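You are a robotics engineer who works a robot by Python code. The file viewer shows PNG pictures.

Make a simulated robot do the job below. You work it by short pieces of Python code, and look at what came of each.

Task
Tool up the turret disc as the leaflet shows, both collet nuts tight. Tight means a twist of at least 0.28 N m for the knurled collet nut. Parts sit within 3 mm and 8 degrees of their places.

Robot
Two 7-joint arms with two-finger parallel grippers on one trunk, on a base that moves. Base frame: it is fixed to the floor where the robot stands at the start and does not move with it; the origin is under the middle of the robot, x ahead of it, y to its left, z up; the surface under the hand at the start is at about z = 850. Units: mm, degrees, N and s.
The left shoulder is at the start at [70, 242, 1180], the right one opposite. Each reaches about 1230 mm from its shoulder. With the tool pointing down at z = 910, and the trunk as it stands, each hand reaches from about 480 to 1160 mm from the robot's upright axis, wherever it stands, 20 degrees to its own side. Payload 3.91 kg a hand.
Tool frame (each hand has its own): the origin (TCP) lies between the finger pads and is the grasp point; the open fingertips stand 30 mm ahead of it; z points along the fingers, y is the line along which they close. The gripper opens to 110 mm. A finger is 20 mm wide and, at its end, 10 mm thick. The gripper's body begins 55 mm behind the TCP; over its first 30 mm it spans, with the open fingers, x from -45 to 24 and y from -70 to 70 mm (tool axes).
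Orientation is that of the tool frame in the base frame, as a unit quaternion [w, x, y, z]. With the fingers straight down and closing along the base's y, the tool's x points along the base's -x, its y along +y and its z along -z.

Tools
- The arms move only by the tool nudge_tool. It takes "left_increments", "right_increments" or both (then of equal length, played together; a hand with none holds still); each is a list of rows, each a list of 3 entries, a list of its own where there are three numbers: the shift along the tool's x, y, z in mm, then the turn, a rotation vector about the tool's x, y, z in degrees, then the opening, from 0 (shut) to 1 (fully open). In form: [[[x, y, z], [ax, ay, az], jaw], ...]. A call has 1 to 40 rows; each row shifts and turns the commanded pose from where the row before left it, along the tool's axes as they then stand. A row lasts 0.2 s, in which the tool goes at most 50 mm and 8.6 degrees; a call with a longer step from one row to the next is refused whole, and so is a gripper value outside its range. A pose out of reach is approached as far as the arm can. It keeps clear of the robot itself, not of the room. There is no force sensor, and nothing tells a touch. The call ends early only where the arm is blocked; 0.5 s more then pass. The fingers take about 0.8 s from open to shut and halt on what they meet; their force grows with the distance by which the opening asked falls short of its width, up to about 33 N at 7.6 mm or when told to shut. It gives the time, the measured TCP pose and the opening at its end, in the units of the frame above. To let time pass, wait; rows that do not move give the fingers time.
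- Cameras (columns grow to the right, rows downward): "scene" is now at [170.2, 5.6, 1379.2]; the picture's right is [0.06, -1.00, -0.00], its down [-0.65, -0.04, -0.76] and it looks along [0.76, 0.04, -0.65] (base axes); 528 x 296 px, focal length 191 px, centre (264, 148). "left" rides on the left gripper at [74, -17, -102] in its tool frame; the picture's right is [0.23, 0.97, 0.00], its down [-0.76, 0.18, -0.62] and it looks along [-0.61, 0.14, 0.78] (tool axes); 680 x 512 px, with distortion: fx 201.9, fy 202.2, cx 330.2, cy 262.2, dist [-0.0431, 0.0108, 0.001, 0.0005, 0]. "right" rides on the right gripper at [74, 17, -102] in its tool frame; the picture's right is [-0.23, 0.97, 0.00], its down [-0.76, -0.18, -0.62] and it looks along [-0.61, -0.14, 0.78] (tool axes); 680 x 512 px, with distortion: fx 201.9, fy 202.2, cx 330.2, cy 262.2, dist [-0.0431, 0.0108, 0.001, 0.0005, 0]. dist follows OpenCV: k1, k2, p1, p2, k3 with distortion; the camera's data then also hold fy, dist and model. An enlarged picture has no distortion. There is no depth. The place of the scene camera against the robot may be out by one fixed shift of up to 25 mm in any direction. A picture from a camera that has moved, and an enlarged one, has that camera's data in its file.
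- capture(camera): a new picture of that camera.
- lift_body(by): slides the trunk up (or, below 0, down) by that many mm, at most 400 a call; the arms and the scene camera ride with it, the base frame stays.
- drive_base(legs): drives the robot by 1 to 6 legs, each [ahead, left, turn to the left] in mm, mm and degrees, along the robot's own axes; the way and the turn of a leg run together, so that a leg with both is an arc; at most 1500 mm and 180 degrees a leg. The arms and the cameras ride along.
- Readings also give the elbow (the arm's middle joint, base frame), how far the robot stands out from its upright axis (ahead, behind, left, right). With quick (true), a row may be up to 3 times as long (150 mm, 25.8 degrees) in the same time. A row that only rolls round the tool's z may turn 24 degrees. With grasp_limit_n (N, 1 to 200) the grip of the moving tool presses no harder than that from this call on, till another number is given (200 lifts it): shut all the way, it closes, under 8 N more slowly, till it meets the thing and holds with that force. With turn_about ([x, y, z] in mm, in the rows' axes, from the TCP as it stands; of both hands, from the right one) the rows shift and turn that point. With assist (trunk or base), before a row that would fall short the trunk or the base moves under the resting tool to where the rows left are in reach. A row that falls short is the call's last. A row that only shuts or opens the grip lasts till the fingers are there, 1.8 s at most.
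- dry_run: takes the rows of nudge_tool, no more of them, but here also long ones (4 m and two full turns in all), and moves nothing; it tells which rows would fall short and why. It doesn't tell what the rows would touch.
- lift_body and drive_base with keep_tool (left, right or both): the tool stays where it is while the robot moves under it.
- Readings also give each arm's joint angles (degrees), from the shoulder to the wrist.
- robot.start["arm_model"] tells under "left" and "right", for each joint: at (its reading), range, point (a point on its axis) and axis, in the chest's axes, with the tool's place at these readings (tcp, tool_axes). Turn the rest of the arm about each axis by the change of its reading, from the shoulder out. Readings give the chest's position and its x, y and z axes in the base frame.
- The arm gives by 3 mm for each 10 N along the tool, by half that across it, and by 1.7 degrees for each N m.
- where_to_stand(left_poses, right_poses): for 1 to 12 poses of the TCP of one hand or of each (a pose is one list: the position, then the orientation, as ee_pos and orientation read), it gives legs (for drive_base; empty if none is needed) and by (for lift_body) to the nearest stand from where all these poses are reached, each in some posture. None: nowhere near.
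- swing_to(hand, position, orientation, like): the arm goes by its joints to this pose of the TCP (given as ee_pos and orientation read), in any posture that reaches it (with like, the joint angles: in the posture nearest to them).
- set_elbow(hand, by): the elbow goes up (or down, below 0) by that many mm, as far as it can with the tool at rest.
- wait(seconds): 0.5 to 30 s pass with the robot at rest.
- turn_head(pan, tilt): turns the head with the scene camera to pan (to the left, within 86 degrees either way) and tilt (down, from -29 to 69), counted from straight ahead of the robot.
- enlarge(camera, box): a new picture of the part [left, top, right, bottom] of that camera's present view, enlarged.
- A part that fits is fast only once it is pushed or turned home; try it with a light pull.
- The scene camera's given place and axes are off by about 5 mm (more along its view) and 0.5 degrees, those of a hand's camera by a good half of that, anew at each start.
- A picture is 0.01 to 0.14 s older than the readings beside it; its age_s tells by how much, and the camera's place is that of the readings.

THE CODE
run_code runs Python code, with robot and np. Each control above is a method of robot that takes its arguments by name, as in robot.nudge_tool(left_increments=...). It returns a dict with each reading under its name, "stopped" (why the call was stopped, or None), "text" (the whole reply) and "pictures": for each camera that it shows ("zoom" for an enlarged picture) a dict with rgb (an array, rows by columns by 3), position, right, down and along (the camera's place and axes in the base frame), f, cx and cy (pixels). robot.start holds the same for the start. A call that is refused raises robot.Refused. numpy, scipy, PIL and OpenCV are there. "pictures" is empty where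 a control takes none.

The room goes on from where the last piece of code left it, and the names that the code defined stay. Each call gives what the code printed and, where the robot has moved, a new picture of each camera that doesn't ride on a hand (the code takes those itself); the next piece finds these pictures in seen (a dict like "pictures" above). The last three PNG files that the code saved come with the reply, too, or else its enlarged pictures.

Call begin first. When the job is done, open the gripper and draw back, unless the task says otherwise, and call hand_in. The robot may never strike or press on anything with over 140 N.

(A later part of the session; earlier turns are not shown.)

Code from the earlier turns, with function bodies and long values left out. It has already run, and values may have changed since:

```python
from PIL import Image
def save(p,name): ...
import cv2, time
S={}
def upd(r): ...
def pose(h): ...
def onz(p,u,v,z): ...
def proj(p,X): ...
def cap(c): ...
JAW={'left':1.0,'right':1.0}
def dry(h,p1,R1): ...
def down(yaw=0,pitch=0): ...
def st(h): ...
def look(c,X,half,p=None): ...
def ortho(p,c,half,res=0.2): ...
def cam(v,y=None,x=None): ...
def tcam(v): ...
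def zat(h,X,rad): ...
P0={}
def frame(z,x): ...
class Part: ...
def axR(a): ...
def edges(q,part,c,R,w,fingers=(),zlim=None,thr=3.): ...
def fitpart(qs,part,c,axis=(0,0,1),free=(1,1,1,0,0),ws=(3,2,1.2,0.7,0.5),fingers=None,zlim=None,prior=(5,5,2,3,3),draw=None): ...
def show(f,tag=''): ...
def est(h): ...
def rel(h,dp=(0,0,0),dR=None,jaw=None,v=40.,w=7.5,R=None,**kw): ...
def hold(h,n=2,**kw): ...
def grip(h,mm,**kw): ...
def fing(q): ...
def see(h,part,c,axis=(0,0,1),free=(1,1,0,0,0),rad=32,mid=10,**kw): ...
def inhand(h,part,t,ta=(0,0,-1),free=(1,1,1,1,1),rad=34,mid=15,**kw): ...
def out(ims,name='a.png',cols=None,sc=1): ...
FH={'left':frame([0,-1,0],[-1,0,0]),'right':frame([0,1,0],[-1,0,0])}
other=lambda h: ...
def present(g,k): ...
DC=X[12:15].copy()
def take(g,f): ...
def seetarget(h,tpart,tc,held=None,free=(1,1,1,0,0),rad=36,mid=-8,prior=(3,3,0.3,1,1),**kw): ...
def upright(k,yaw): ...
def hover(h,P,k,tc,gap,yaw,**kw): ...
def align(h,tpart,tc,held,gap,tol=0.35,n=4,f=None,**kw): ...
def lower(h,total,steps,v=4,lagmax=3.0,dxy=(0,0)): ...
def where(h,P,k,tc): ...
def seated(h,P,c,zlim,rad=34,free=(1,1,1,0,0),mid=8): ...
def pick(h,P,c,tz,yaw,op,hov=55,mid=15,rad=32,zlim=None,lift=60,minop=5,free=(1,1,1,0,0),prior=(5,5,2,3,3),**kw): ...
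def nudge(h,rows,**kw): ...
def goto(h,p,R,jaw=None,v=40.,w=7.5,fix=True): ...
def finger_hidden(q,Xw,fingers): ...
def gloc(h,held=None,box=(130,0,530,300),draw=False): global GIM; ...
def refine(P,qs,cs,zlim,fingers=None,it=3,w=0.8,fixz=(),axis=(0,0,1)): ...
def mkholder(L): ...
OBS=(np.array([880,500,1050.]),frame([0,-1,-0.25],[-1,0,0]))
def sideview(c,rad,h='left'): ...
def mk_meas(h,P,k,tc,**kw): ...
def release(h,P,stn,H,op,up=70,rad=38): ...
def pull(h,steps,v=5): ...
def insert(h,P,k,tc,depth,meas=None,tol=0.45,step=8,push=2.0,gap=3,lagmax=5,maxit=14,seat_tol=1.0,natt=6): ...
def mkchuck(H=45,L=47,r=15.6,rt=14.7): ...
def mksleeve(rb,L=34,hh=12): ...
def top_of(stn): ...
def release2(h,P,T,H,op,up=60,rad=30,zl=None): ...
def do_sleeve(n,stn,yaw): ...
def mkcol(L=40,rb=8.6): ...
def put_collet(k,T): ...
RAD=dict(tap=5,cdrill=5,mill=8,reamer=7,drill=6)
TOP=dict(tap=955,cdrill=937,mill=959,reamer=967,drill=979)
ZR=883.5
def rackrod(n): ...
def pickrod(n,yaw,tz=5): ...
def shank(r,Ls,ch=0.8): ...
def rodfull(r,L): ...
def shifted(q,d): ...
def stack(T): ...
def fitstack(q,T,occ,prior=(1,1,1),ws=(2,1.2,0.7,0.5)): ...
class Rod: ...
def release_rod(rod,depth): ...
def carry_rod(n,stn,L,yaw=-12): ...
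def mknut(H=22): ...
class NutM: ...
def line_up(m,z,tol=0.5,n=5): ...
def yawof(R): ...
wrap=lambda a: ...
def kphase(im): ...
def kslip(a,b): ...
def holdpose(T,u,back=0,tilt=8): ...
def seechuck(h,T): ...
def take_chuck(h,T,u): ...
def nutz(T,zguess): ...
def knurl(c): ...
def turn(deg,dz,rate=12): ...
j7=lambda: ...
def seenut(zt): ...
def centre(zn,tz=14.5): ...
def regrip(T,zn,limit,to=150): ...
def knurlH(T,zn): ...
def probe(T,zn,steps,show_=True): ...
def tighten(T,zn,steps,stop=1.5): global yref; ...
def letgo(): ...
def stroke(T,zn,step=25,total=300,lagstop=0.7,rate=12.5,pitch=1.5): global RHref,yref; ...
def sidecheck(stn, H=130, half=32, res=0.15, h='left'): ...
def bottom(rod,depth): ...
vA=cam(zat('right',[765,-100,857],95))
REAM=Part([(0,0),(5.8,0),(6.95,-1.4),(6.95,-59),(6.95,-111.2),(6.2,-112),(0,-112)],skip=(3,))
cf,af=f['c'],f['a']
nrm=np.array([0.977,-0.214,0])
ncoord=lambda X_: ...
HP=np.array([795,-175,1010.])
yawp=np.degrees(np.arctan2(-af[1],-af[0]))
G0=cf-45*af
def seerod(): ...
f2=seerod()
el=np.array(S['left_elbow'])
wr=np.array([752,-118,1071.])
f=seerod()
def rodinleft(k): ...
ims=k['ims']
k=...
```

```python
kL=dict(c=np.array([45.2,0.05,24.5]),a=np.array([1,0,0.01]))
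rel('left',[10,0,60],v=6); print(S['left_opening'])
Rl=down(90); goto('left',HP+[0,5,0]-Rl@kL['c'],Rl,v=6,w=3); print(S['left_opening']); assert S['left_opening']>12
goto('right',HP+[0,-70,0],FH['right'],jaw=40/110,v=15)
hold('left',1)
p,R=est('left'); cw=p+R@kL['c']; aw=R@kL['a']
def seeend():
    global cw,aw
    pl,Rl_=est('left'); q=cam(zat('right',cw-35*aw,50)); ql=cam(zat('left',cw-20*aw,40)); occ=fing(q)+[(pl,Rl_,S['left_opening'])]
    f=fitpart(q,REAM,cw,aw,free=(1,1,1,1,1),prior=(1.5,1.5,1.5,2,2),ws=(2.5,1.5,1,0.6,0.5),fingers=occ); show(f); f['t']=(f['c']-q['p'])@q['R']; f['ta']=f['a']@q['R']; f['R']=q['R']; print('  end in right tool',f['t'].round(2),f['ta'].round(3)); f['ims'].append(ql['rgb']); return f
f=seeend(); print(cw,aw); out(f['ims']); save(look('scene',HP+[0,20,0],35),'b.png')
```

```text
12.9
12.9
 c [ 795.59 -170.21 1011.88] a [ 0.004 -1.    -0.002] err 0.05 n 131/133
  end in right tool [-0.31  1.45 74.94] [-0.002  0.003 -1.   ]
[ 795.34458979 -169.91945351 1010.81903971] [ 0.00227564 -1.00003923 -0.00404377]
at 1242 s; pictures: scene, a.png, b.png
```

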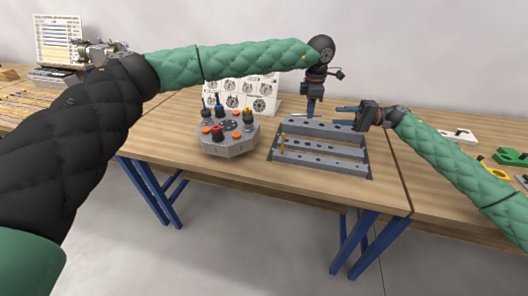

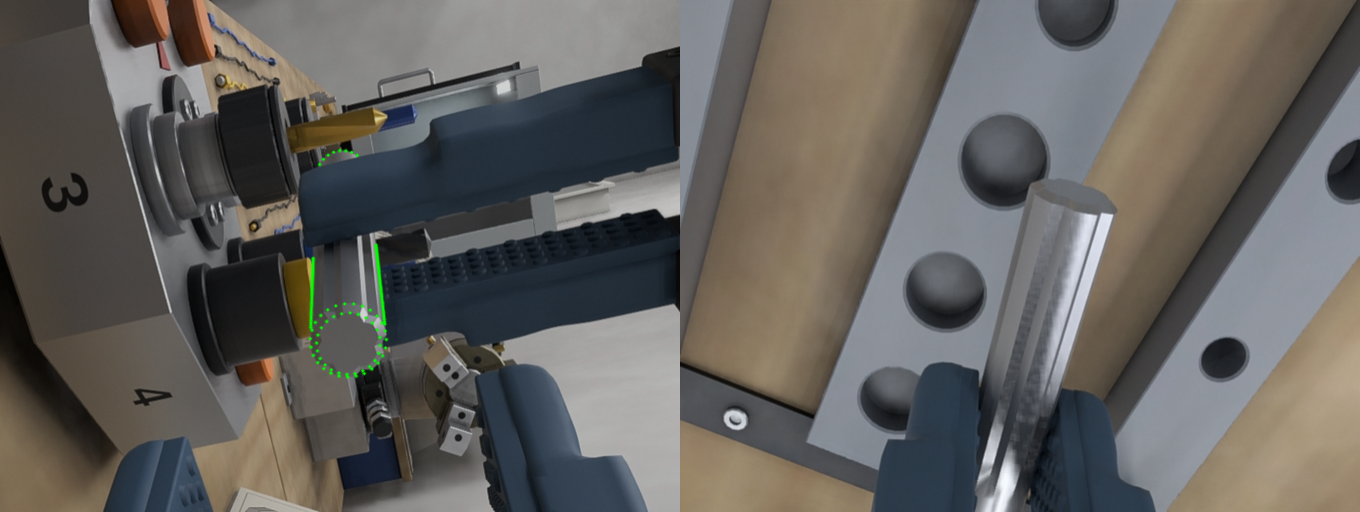

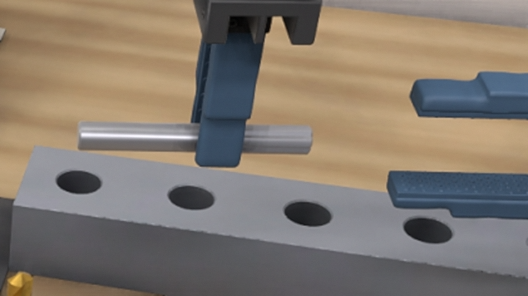

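```python
cw,aw=f['c'],f['a']
for tz_ in (35,2,2,2):
    e=f['t']-[0,0,tz_]
    if np.abs(e).max()<0.7: break
    rel('right',f['R']@(e*(1 if abs(e[2])>5 else 0.75)),v=8); hold('right',1); f=seeend()
ims=f['ims']; gR=dict(t=f['t'].copy())
assert np.abs(f['t']-[0,0,2]).max()<1.5
o=grip('right',0,grasp_limit_n=200); print('open',o); assert 11.5<o<14.5
grip('left',36); rel('left',[0,0,60],v=10); print(S['right_opening']); rel('left',[0,0,80])
def rodinright(t):
    p,R=pose('right'); v=zat('right',p+R@np.array([0,0,60]),48); q=tcam(v)
    f=fitpart(q,REAM,t,[0,0,-1],free=(1,1,1,1,1),prior=(1.5,1,1.5,1,1),ws=(2,1,.6,.5),fingers=fing(q)); show(f,'in hand'); print('   open',S['right_opening']); return f
k=rodinright([gR['t'][0],0,gR['t'][2]]); out(ims+k['ims'],cols=3,sc=0.8)
```

```text
c [ 794.01 -170.46 1011.28] a [ 0.006 -1.     0.001] err 0.04 n 120/128
  end in right tool [ 0.95 -1.71 35.44] [-0.003  0.005 -1.   ]
 c [ 795.58 -170.16 1012.39] a [ 0.007 -1.     0.   ] err 0.04 n 125/133
  end in right tool [-1.14 -0.13  2.11] [-0.004  0.004 -1.   ]
 c [ 795.29 -170.09 1011.44] a [ 0.005 -1.     0.002] err 0.04 n 126/133
  end in right tool [ 0.5  -0.05  1.67] [-0.004  0.004 -1.   ]
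open 13.6
13.6
in hand c [0.95 0.2  1.43] a [-0.002  0.003 -1.   ] err 0.05 n 138/138
   open 13.6
at 1252 s; pictures: scene, a.png
```

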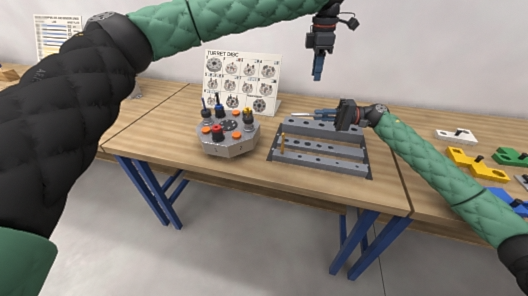

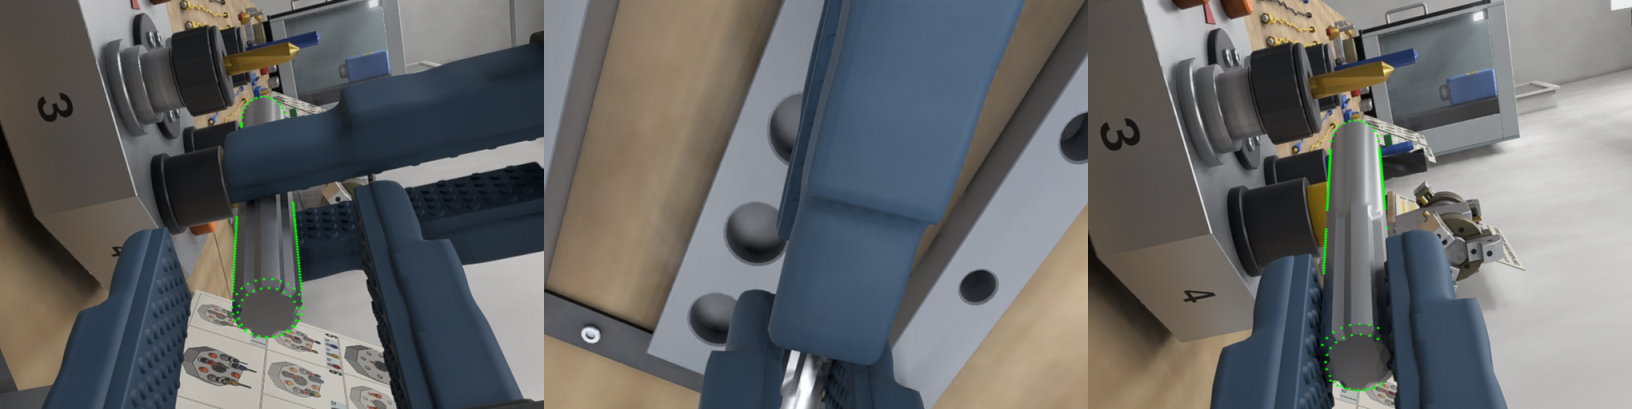

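```python
goto('left',[790,-100,1200],down(80),fix=False); goto('left',[800,420,1200],down(30),jaw=1,fix=False)
goto('left',[900,490,1150],frame([0,-1,-0.8],[-1,0,0]),fix=False); goto('left',OBS[0]+[85,0,0],OBS[1],fix=False)
def held(lo=11.5):
    print('   open',S['right_opening']); assert S['right_opening']>lo
held()
rel('right',[0,0,120],v=10); held()
goto('right',[795,-172,1140],down(-12),v=10,w=4,fix=False); held(); k=rodinright(k['c'])
T=top_of(4)
goto('right',[850,-60,1160],down(-12),v=10,fix=False); held()
goto('right',[T[0],T[1],1160],down(-12),v=10,fix=False); held()
goto('right',T+[0,0,112+2+16],down(-12),v=8); held(); hold('left',1)
k=rodinright(k['c'])
rod=Rod('reamer',dict(t=k['c']),112,T); rod(); out(rod.ims)
```

```text
open 13.6
   open 13.6
   open 13.6
in hand c [1.09 0.34 1.32] a [-0.001  0.002 -1.   ] err 0.04 n 134/137
   open 13.6
   open 13.6
   open 13.6
   open 13.6
in hand c [1.25 0.33 1.11] a [-0.001  0.002 -1.   ] err 0.04 n 139/138
   open 13.6
  joint yr [ 0.27 -0.33 -1.66] yl [1.16 0.65 0.05] tool [  1.64   0.26 114.81] [ 0.007  0.001 -1.   ] err 0.07 181  tip-hole [-1.31 -0.43 13.58] tilt [0.03 0.04]
at 1281 s; pictures: scene, a.png
```

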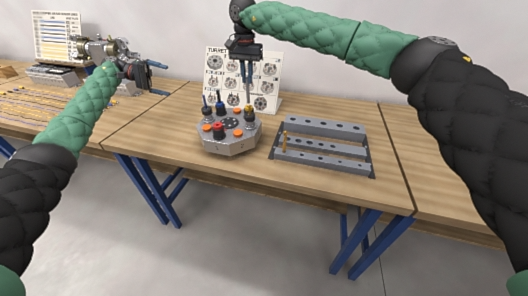

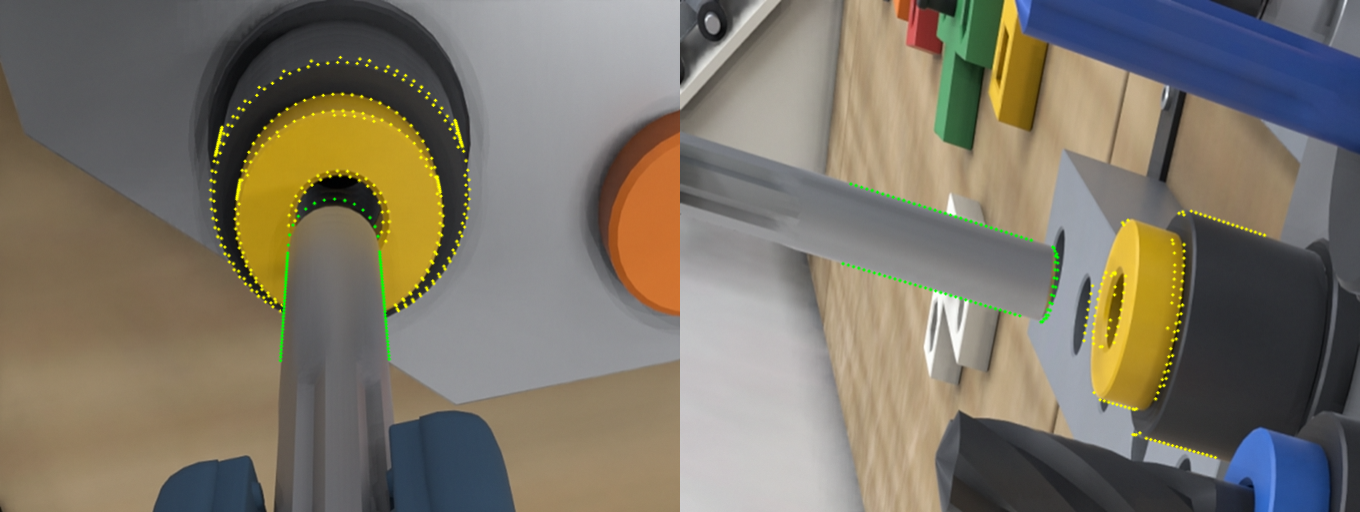

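```python
_fs=fitstack
def fitstack(q,T,occ,prior=(1,1,1),ws=(2,1.2,0.7,0.5)):
    best=None
    for dz in ((0,1.5,-1.5) if q['cam']=='left' else (0,)):
        q0=shifted(q,np.array([0,0,dz])); qq,y,n=_fs(q0,T,occ,prior,ws); q['_g']=qq['_g']
        if best is None or n>best[2]*1.03: best=(qq,y+[0,0,dz],n)
    return best
rod=Rod('reamer',dict(t=k['c']),112,T); rod(); out(rod.ims)
```

```text
joint yr [ 0.27 -0.34 -1.66] yl [ 1.48 -0.12  1.89] tool [  1.27   0.17 112.84] [ 0.008  0.001 -1.   ] err 0.05 183  tip-hole [-0.95 -0.59 15.55] tilt [-0.    0.09]
at 1281 s; pictures: a.png
```

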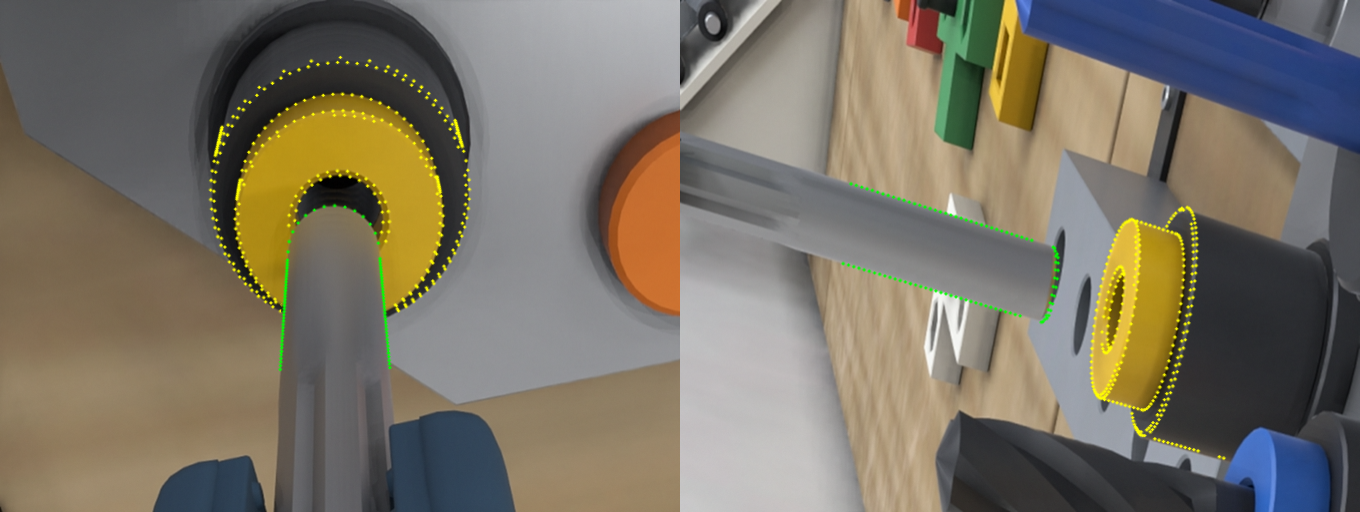

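```python
ok,d=bottom(rod,46); print(ok,d); held()
q=sideview(T+[0,0,20],60); out(rod.ims+[q['rgb']],cols=3,sc=0.8)
if ok and d[2]<-44:
    rel('right',[0,0,2.5]); Image.fromarray(release_rod(rod,46)).save('b.png')
```

```text
joint yr [ 0.29 -0.4  -1.77] yl [1.57 0.09 1.86] tool [  1.32   0.21 112.73] [ 0.007  0.001 -1.   ] err 0.05 182  tip-hole [-0.97 -0.6  15.54] tilt [0.06 0.07]
  joint yr [ 0.3  -0.28 -1.65] yl [0.44 0.02 1.48] tool [  1.3    0.15 112.54] [ 0.006  0.001 -1.   ] err 0.05 188  tip-hole [-0.31 -1.89  5.22] tilt [0.15 0.09]
  joint yr [ 0.34 -0.36 -1.82] yl [0.47 0.16 1.28] tool [  1.34   0.22 112.37] [ 0.005  0.    -1.   ] err 0.05 189  tip-hole [0.22 0.03 4.03] tilt [0.19 0.09]
  tip-hole [ 0.7  0.1 -1.8] tilt [0.34 0.09]
  tip-hole [ 0.41 -0.56 -9.12] tilt [0.13 0.05]
  tip-hole [  0.96   0.28 -18.74] tilt [ 0.09 -0.01]
  tip-hole [  0.64   0.89 -27.53] tilt [0.1  0.02]
  tip-hole [  0.03  -0.23 -36.71] tilt [0.14 0.03]
  tip-hole [  0.16   0.61 -46.05] tilt [0.12 0.01]
  tip-hole [ -0.07   0.63 -46.34] tilt [-0.4  -0.35]
  seated, lag 1.7
  tip-hole [ -0.07   0.63 -46.34] tilt [-0.4  -0.34]
  tip-hole [ -0.1    0.59 -46.33] tilt [-0.49 -0.43]
True [ -0.10145702   0.58655711 -46.32962553]
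   open 13.6
at 1295 s; pictures: scene, a.png, b.png
```

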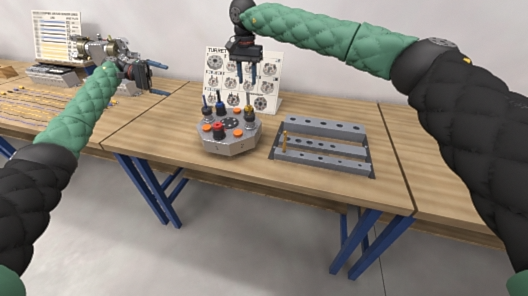

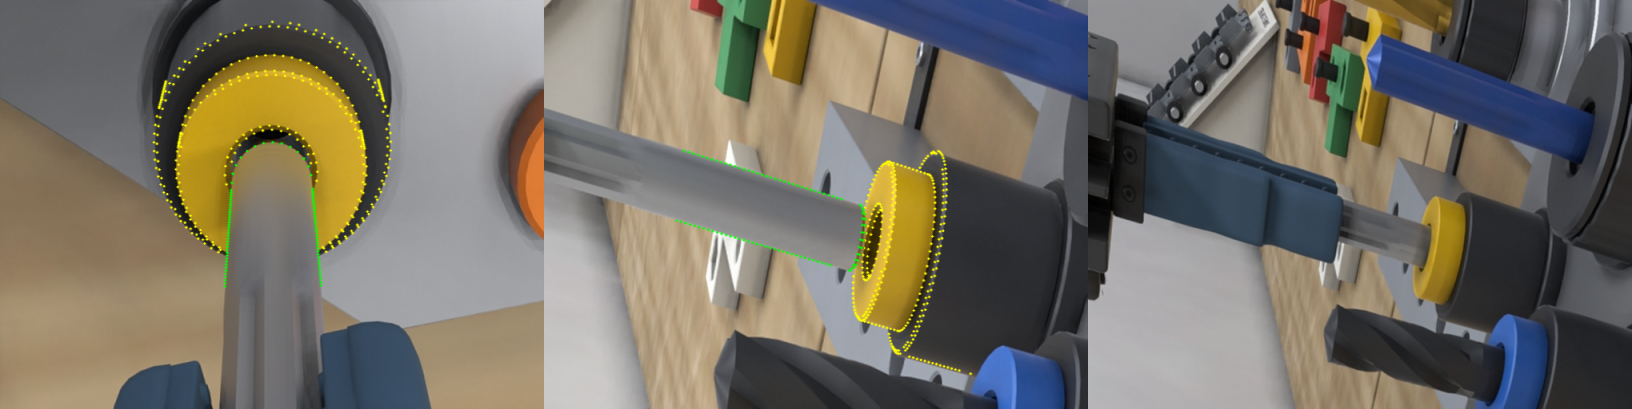

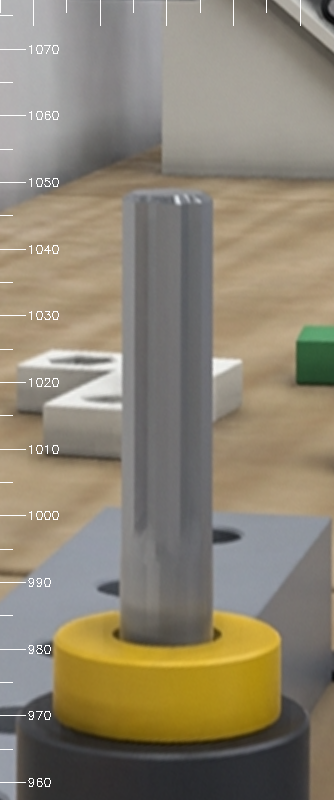

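```python
def pickrod(n,yaw,tz=0):
    h='right'; P=rackrod(n); c=np.r_[P0[n][:2],ZR]
    goto(h,P0[n]+[0,0,55],down(yaw),jaw=(2*RAD[n]+26)/110,v=25)
    def seerod(c):
        v=zat(h,c+[0,0,12],24); q=cam(v); f=fitpart(q,P,c,free=(1,1,0,0,0),fingers=fing(q)); f['t']=(f['c']+[0,0,TOP[n]-ZR]-q['p'])@q['R']; f['R']=q['R']; show(f); print('   t',f['t'].round(2)); return f
    f=seerod(c); assert f['err']<0.15 and np.linalg.norm(f['c']-c)<3.5
    rel(h,f['R']@(f['t']-[0,0,tz]),v=12); hold(h,1); g=seerod(f['c'])
    for i in range(3):
        if np.abs(g['t']-[0,0,tz])[:2].max()>0.7:
            assert np.abs(g['t']-[0,0,tz]).max()<5
            rel(h,0.75*g['R']@(g['t']-[0,0,tz])); hold(h,1); g=seerod(g['c'])
    print(' open',grip(h,0)); pull(h,[5,8,8,8,10],v=4); held(9.5); rel(h,[0,0,40],v=6); held(9.5)
    return f,g
p,R=pose('right'); goto('right',[p[0],p[1],1140],R,fix=False)
goto('right',np.r_[P0['drill'][:2],1140],down(-12),fix=False)
f,g=pickrod('drill',-12)
T=top_of(1); p,R=pose('right')
goto('right',[p[0],p[1],1175],R,v=10,fix=False); held(9.5)
goto('right',[T[0],T[1],1175],down(-12),v=10,fix=False); held(9.5)
goto('right',T+[0,0,124+17],down(-12),v=8); held(9.5); hold('left',1)
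rod=Rod('drill',g,124,T); rod(); out(rod.ims)
```

```text
c [724.56 -30.98 883.5 ] a [0. 0. 1.] err 0.04 n 91/90
   t [-0.36  1.07 55.33]
 c [724.61 -29.69 883.5 ] a [0. 0. 1.] err 0.04 n 92/90
   t [ 0.79 -1.06 -1.66]
 c [724.31 -29.62 883.5 ] a [0. 0. 1.] err 0.05 n 92/90
   t [ 1.34 -0.1  -1.16]
 c [724.04 -29.82 883.5 ] a [0. 0. 1.] err 0.04 n 92/90
   t [ 0.53  0.22 -0.2 ]
 open 11.3
  up [0.3 0.  4.1] [12.5, 2.0, 1175.9]
  up [-0.1  0.2 13.3] [12.5, 2.0, 1175.9]
  up [-0.1 -1.1 21. ] [12.5, 2.0, 1175.9]
  up [-0.2  0.6 28.3] [12.8, 2.8, 1181.2]
  up [-1.   1.3 39.4] [12.6, 2.8, 1181.3]
   open 11.3
   open 11.3
   open 11.3
   open 11.3
   open 11.3
  joint yr [ 0.35 -0.   -2.21] yl [ 0.8  -0.08  1.5 ] tool [ -0.67   0.16 123.71] [-0.003  0.    -1.   ] err 0.02 99  tip-hole [ 2.66 -0.76 15.41] tilt [ 0.34 -0.37]
at 1324 s; pictures: scene, a.png
```

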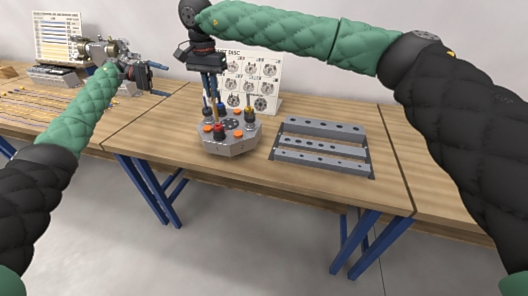

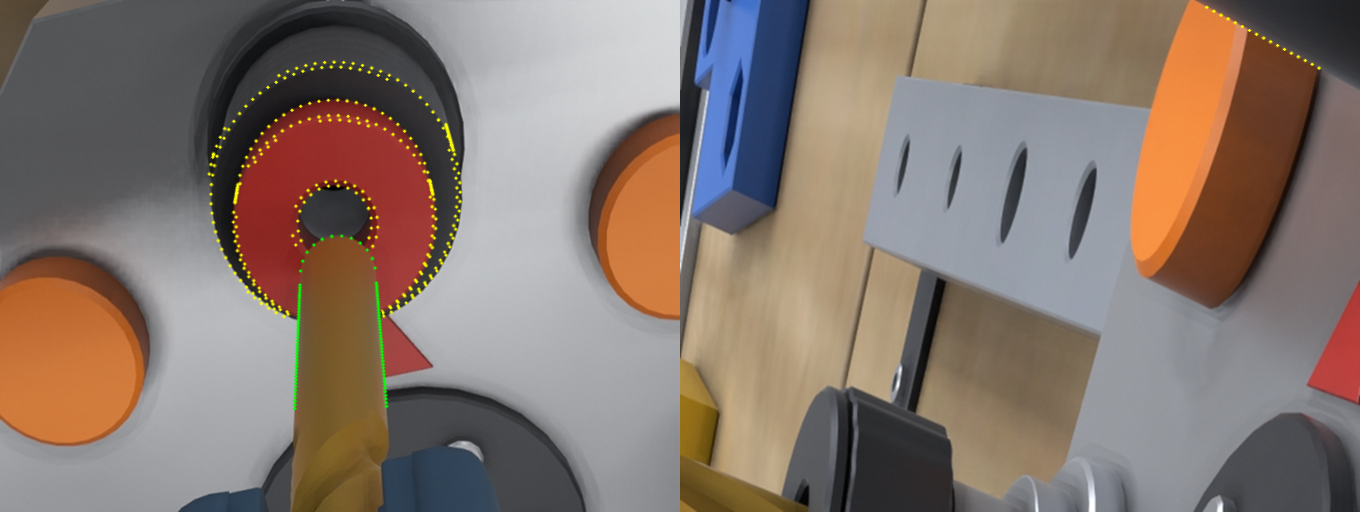

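```python
print(dry('left',OBS[0]+[-70,0,0],OBS[1]))
goto('left',OBS[0]+[-70,0,0],OBS[1],v=12,fix=False); hold('left',2); held(9.5)
rod=Rod('drill',g,124,T); rod(); rod(); out(rod.ims)
```

```text
every row is in reach
   open 11.3
  joint yr [ 0.3   0.14 -1.94] yl [-0.86  1.8   1.51] tool [ -0.57   0.14 123.4 ] [ 0.004  0.001 -1.   ] err 0.06 205  tip-hole [ 2.5  -0.22 16.32] tilt [-0.06 -0.25]
  joint yr [ 0.32  0.09 -2.3 ] yl [-0.85  1.7   1.5 ] tool [ -0.54   0.18 123.05] [ 0.004  0.001 -1.   ] err 0.06 205  tip-hole [ 2.5  -0.21 16.32] tilt [-0.05 -0.25]
at 1328 s; pictures: scene, a.png
```

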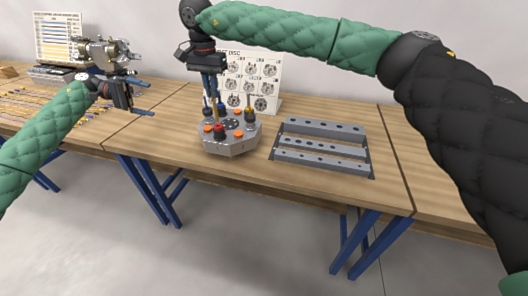

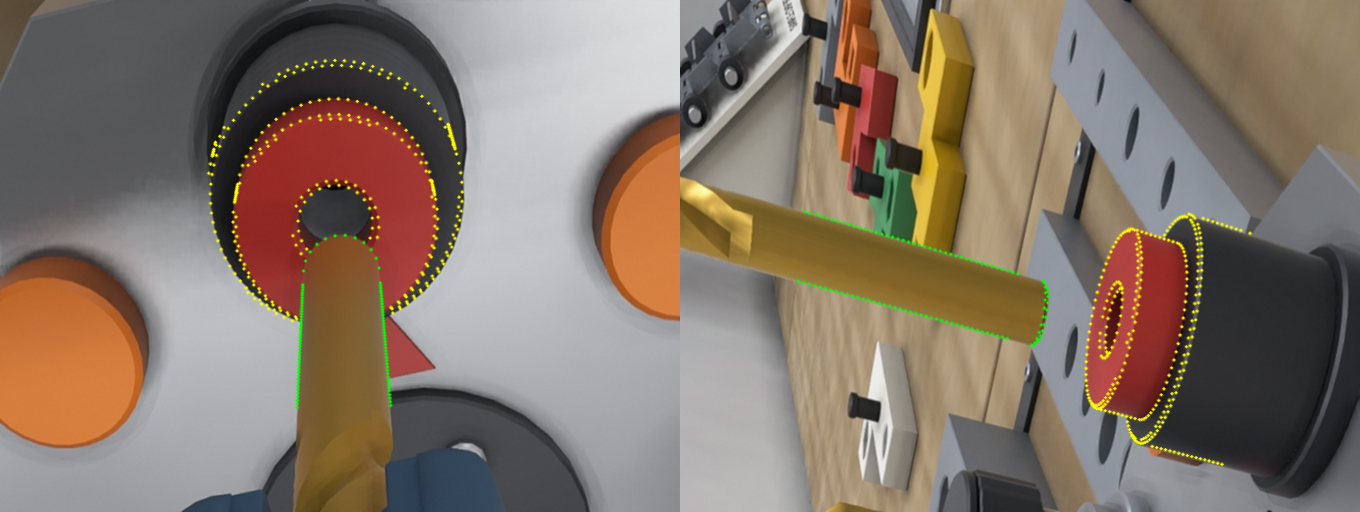

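```python
ok,d=bottom(rod,46); print(ok,d); held(9.5)
q=sideview(T+[0,0,20],60); out(rod.ims+[q['rgb']],cols=3,sc=0.8)
if ok and d[2]<-44:
    rel('right',[0,0,2.5]); Image.fromarray(release_rod(rod,46)).save('b.png')
```

```text
joint yr [ 0.31  0.14 -2.24] yl [-0.84  1.64  1.48] tool [ -0.57   0.17 123.13] [ 0.004  0.001 -1.   ] err 0.06 205  tip-hole [ 2.5  -0.23 16.31] tilt [-0.06 -0.27]
  joint yr [ 0.43 -0.13 -2.58] yl [-0.79  1.82  1.47] tool [ -0.54   0.2  122.87] [ 0.  0. -1.] err 0.04 203  tip-hole [ 0.22 -0.24  3.24] tilt [ 0.13 -0.17]
  tip-hole [ 0.52 -0.26 -1.65] tilt [ 0.28 -0.32]
  tip-hole [ 0.84 -0.1  -8.21] tilt [ 0.25 -0.32]
  tip-hole [  0.01   0.47 -18.57] tilt [ 0.11 -0.41]
  tip-hole [  0.09   0.1  -26.97] tilt [ 0.21 -0.61]
  tip-hole [ -0.     1.2  -36.85] tilt [ 0.2 -0.5]
  tip-hole [ -0.63   1.22 -45.2 ] tilt [ 0.04 -0.43]
  tip-hole [ -0.62   1.17 -45.98] tilt [ 0.14 -0.65]
  seated, lag 2.0
  tip-hole [ -0.6    1.17 -46.  ] tilt [ 0.11 -0.65]
  tip-hole [ -0.62   1.18 -45.98] tilt [ 0.19 -0.59]
True [ -0.61553742   1.18183562 -45.97630575]
   open 11.3
at 1342 s; pictures: scene, a.png, b.png
```

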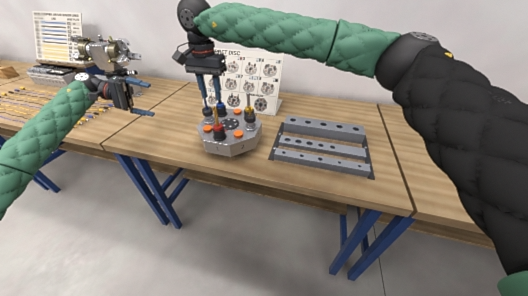

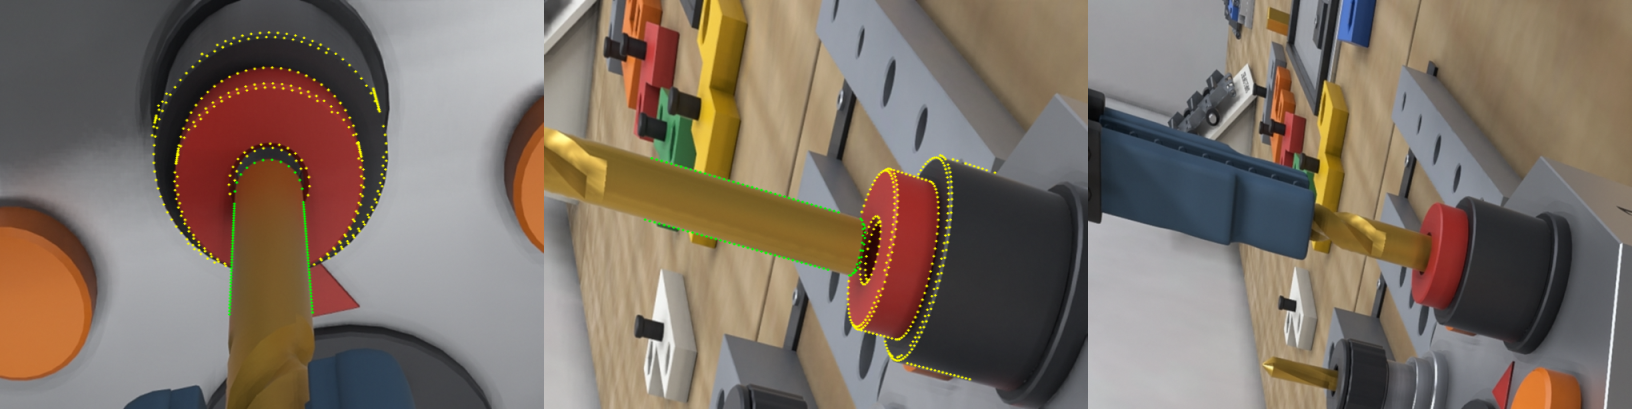

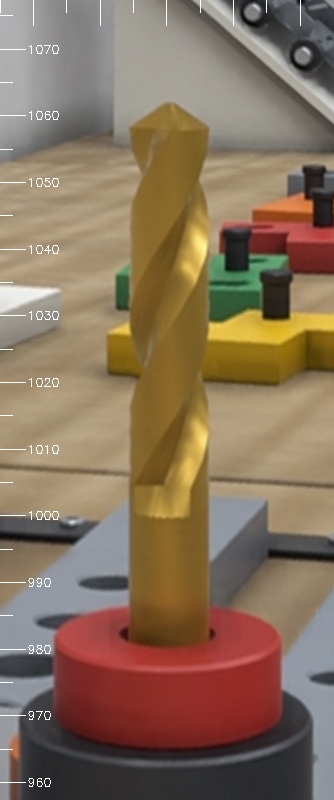

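```python
p,R=pose('right'); goto('right',[p[0],p[1],1200],R,jaw=1,v=20,fix=False)
goto('right',[890,185,1230],down(0),fix=False); hold('right',2)
vt=cam(zat('right',DC+[0,0,40],135)); top=ortho(vt,DC+[0,0,50],150,0.45)
goto('right',[930,150,1150],down(0,50),fix=False); hold('right',2)
lf=zat('right',[1130,150,905],130); 
vs=zat('left',DC+[0,0,45],130)
sc_=look('scene',DC+[0,0,50],55)
Image.fromarray(top).save('a.png'); out([np.ascontiguousarray(lf['rgb'][::-1,::-1]),np.ascontiguousarray(cv2.resize(sc_['rgb'][:,68:461],(680,512)))],'b.png')
uv=proj(cap('left'),[DC+[0,0,20]+125*np.array([np.cos(a),np.sin(a),0]) for a in np.arange(0,6.3,.5)]+[DC+[0,90,130]]); GBOX=[*np.maximum(uv.min(0),0),*uv.max(0)]
Image.fromarray(np.hstack([sidecheck(s_,H=140,half=30,res=0.25) for s_ in (1,3,4,6,7,8)])).save('c.png')
```

```text
1 loc [ 1.76  2.09  1.35 -0.06  0.24 -0.27] 3209 0.31
3 loc [ 1.79  2.14  1.38 -0.06  0.24 -0.28] 3209 0.31
4 loc [ 1.81  2.13  1.38 -0.06  0.24 -0.28] 3224 0.32
6 loc [ 1.78  2.12  1.36 -0.06  0.24 -0.28] 3210 0.31
7 loc [ 1.83  2.11  1.36 -0.06  0.25 -0.29] 3209 0.32
8 loc [ 1.79  2.13  1.37 -0.06  0.24 -0.28] 3219 0.32
at 1348 s; pictures: scene, a.png, b.png, c.png
```

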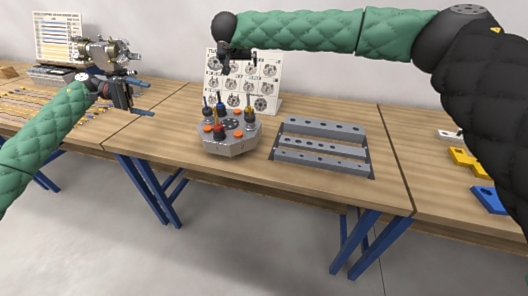

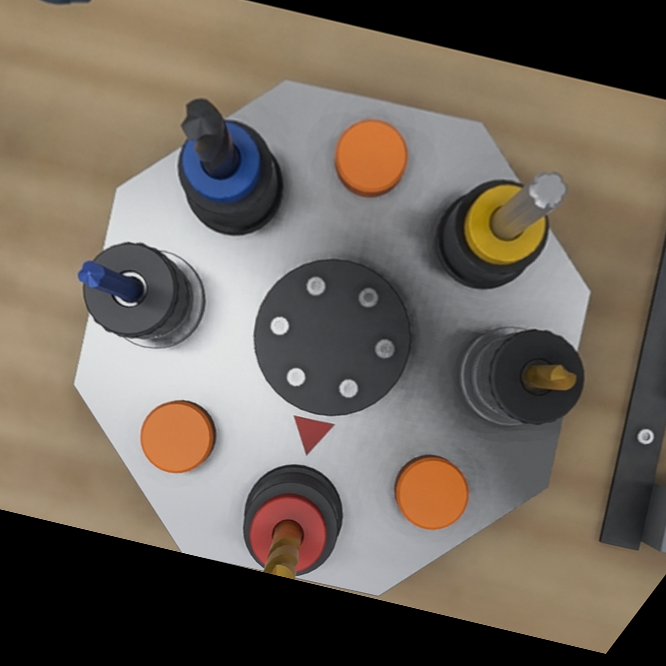

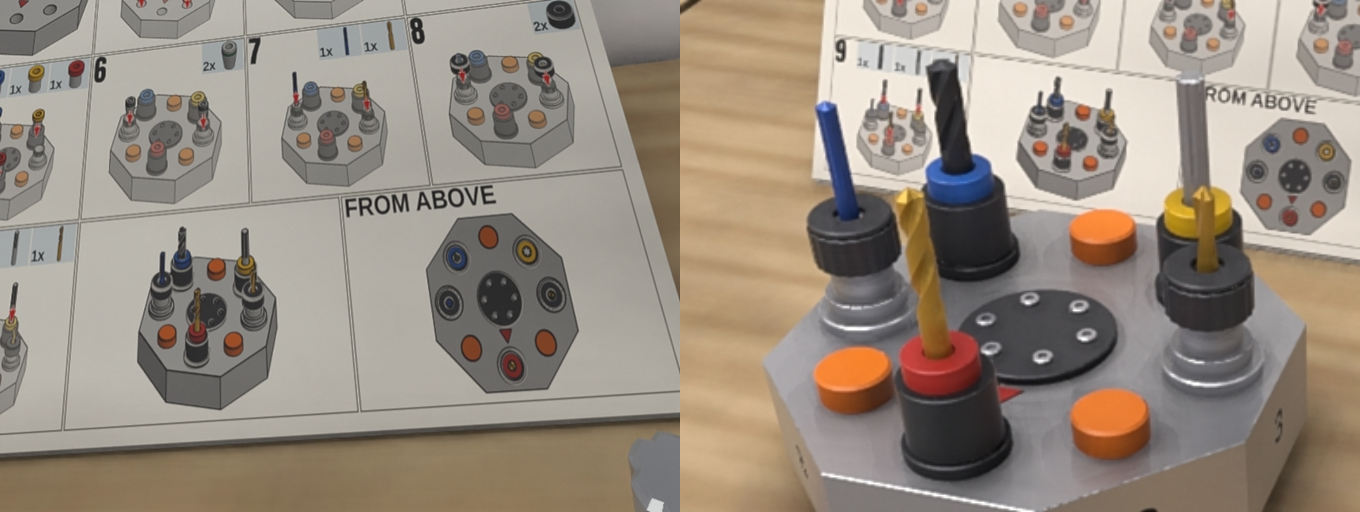

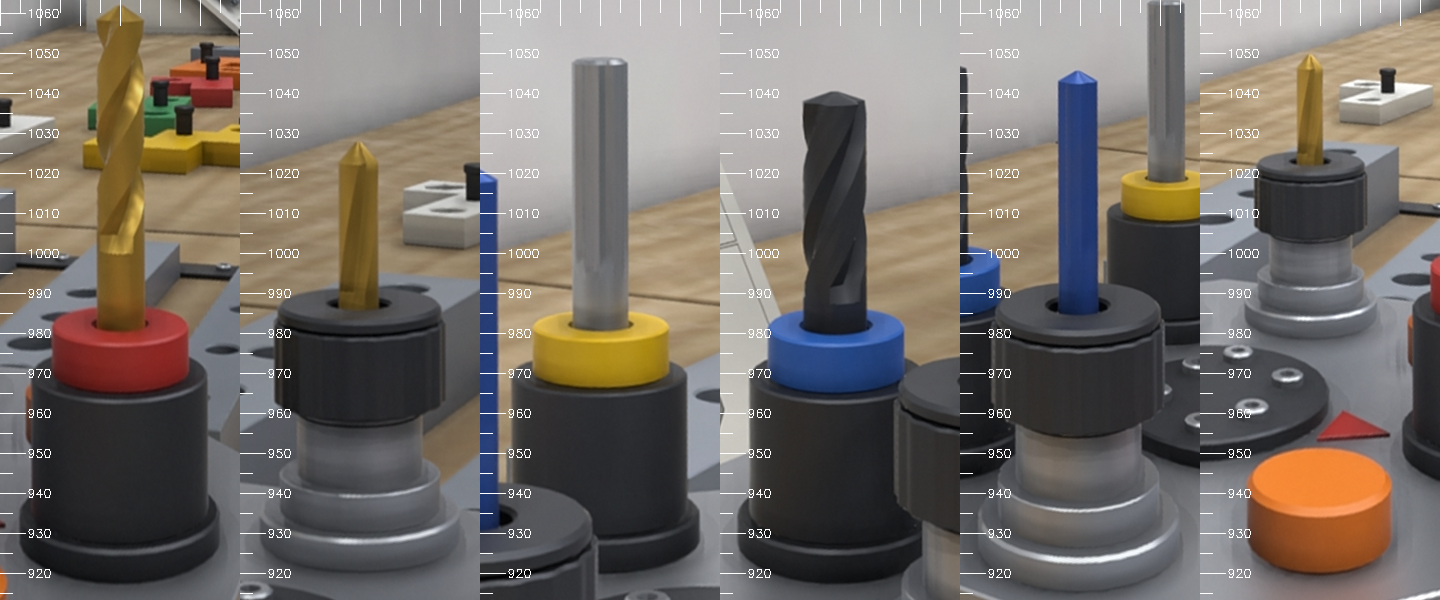

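```python
p,R=pose('right'); goto('right',p+[-30,0,90],R,v=25,fix=False)
goto('right',[720,-280,1230],down(0),jaw=1,fix=False)
goto('left',[800,560,1200],frame([0,-1,-0.8],[-1,0,0]),jaw=1,fix=False); goto('left',[760,540,1220],down(15),fix=False)
upd(robot.wait(seconds=2)); st('left'); st('right')
save(look('scene',DC+[0,-80,40],100),'a.png')
```

```text
left [ 760.2  537.5 1221.2] z [-0.002 -0.    -1.   ] yaw 15.4 open 110.2 J [96.4, 65.1, -72.3, 92.0, -86.5, 113.0, -136.6] t 1358.4
right [ 721.9 -279.  1225. ] z [ 0.006  0.    -1.   ] yaw 0.2 open 110.0 J [107.7, 53.4, -85.8, 106.2, -74.8, 104.1, -125.1] t 1358.4
at 1358 s; pictures: scene, a.png
```

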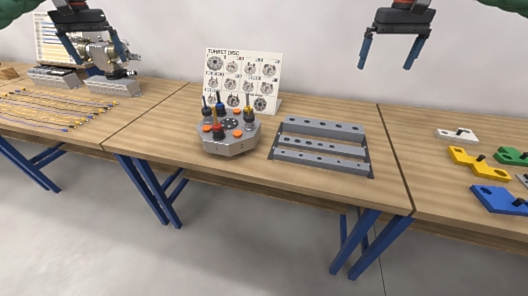

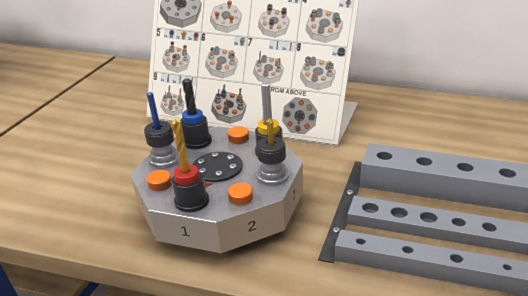

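Request:
hand_in()

```text
Handed in.
```

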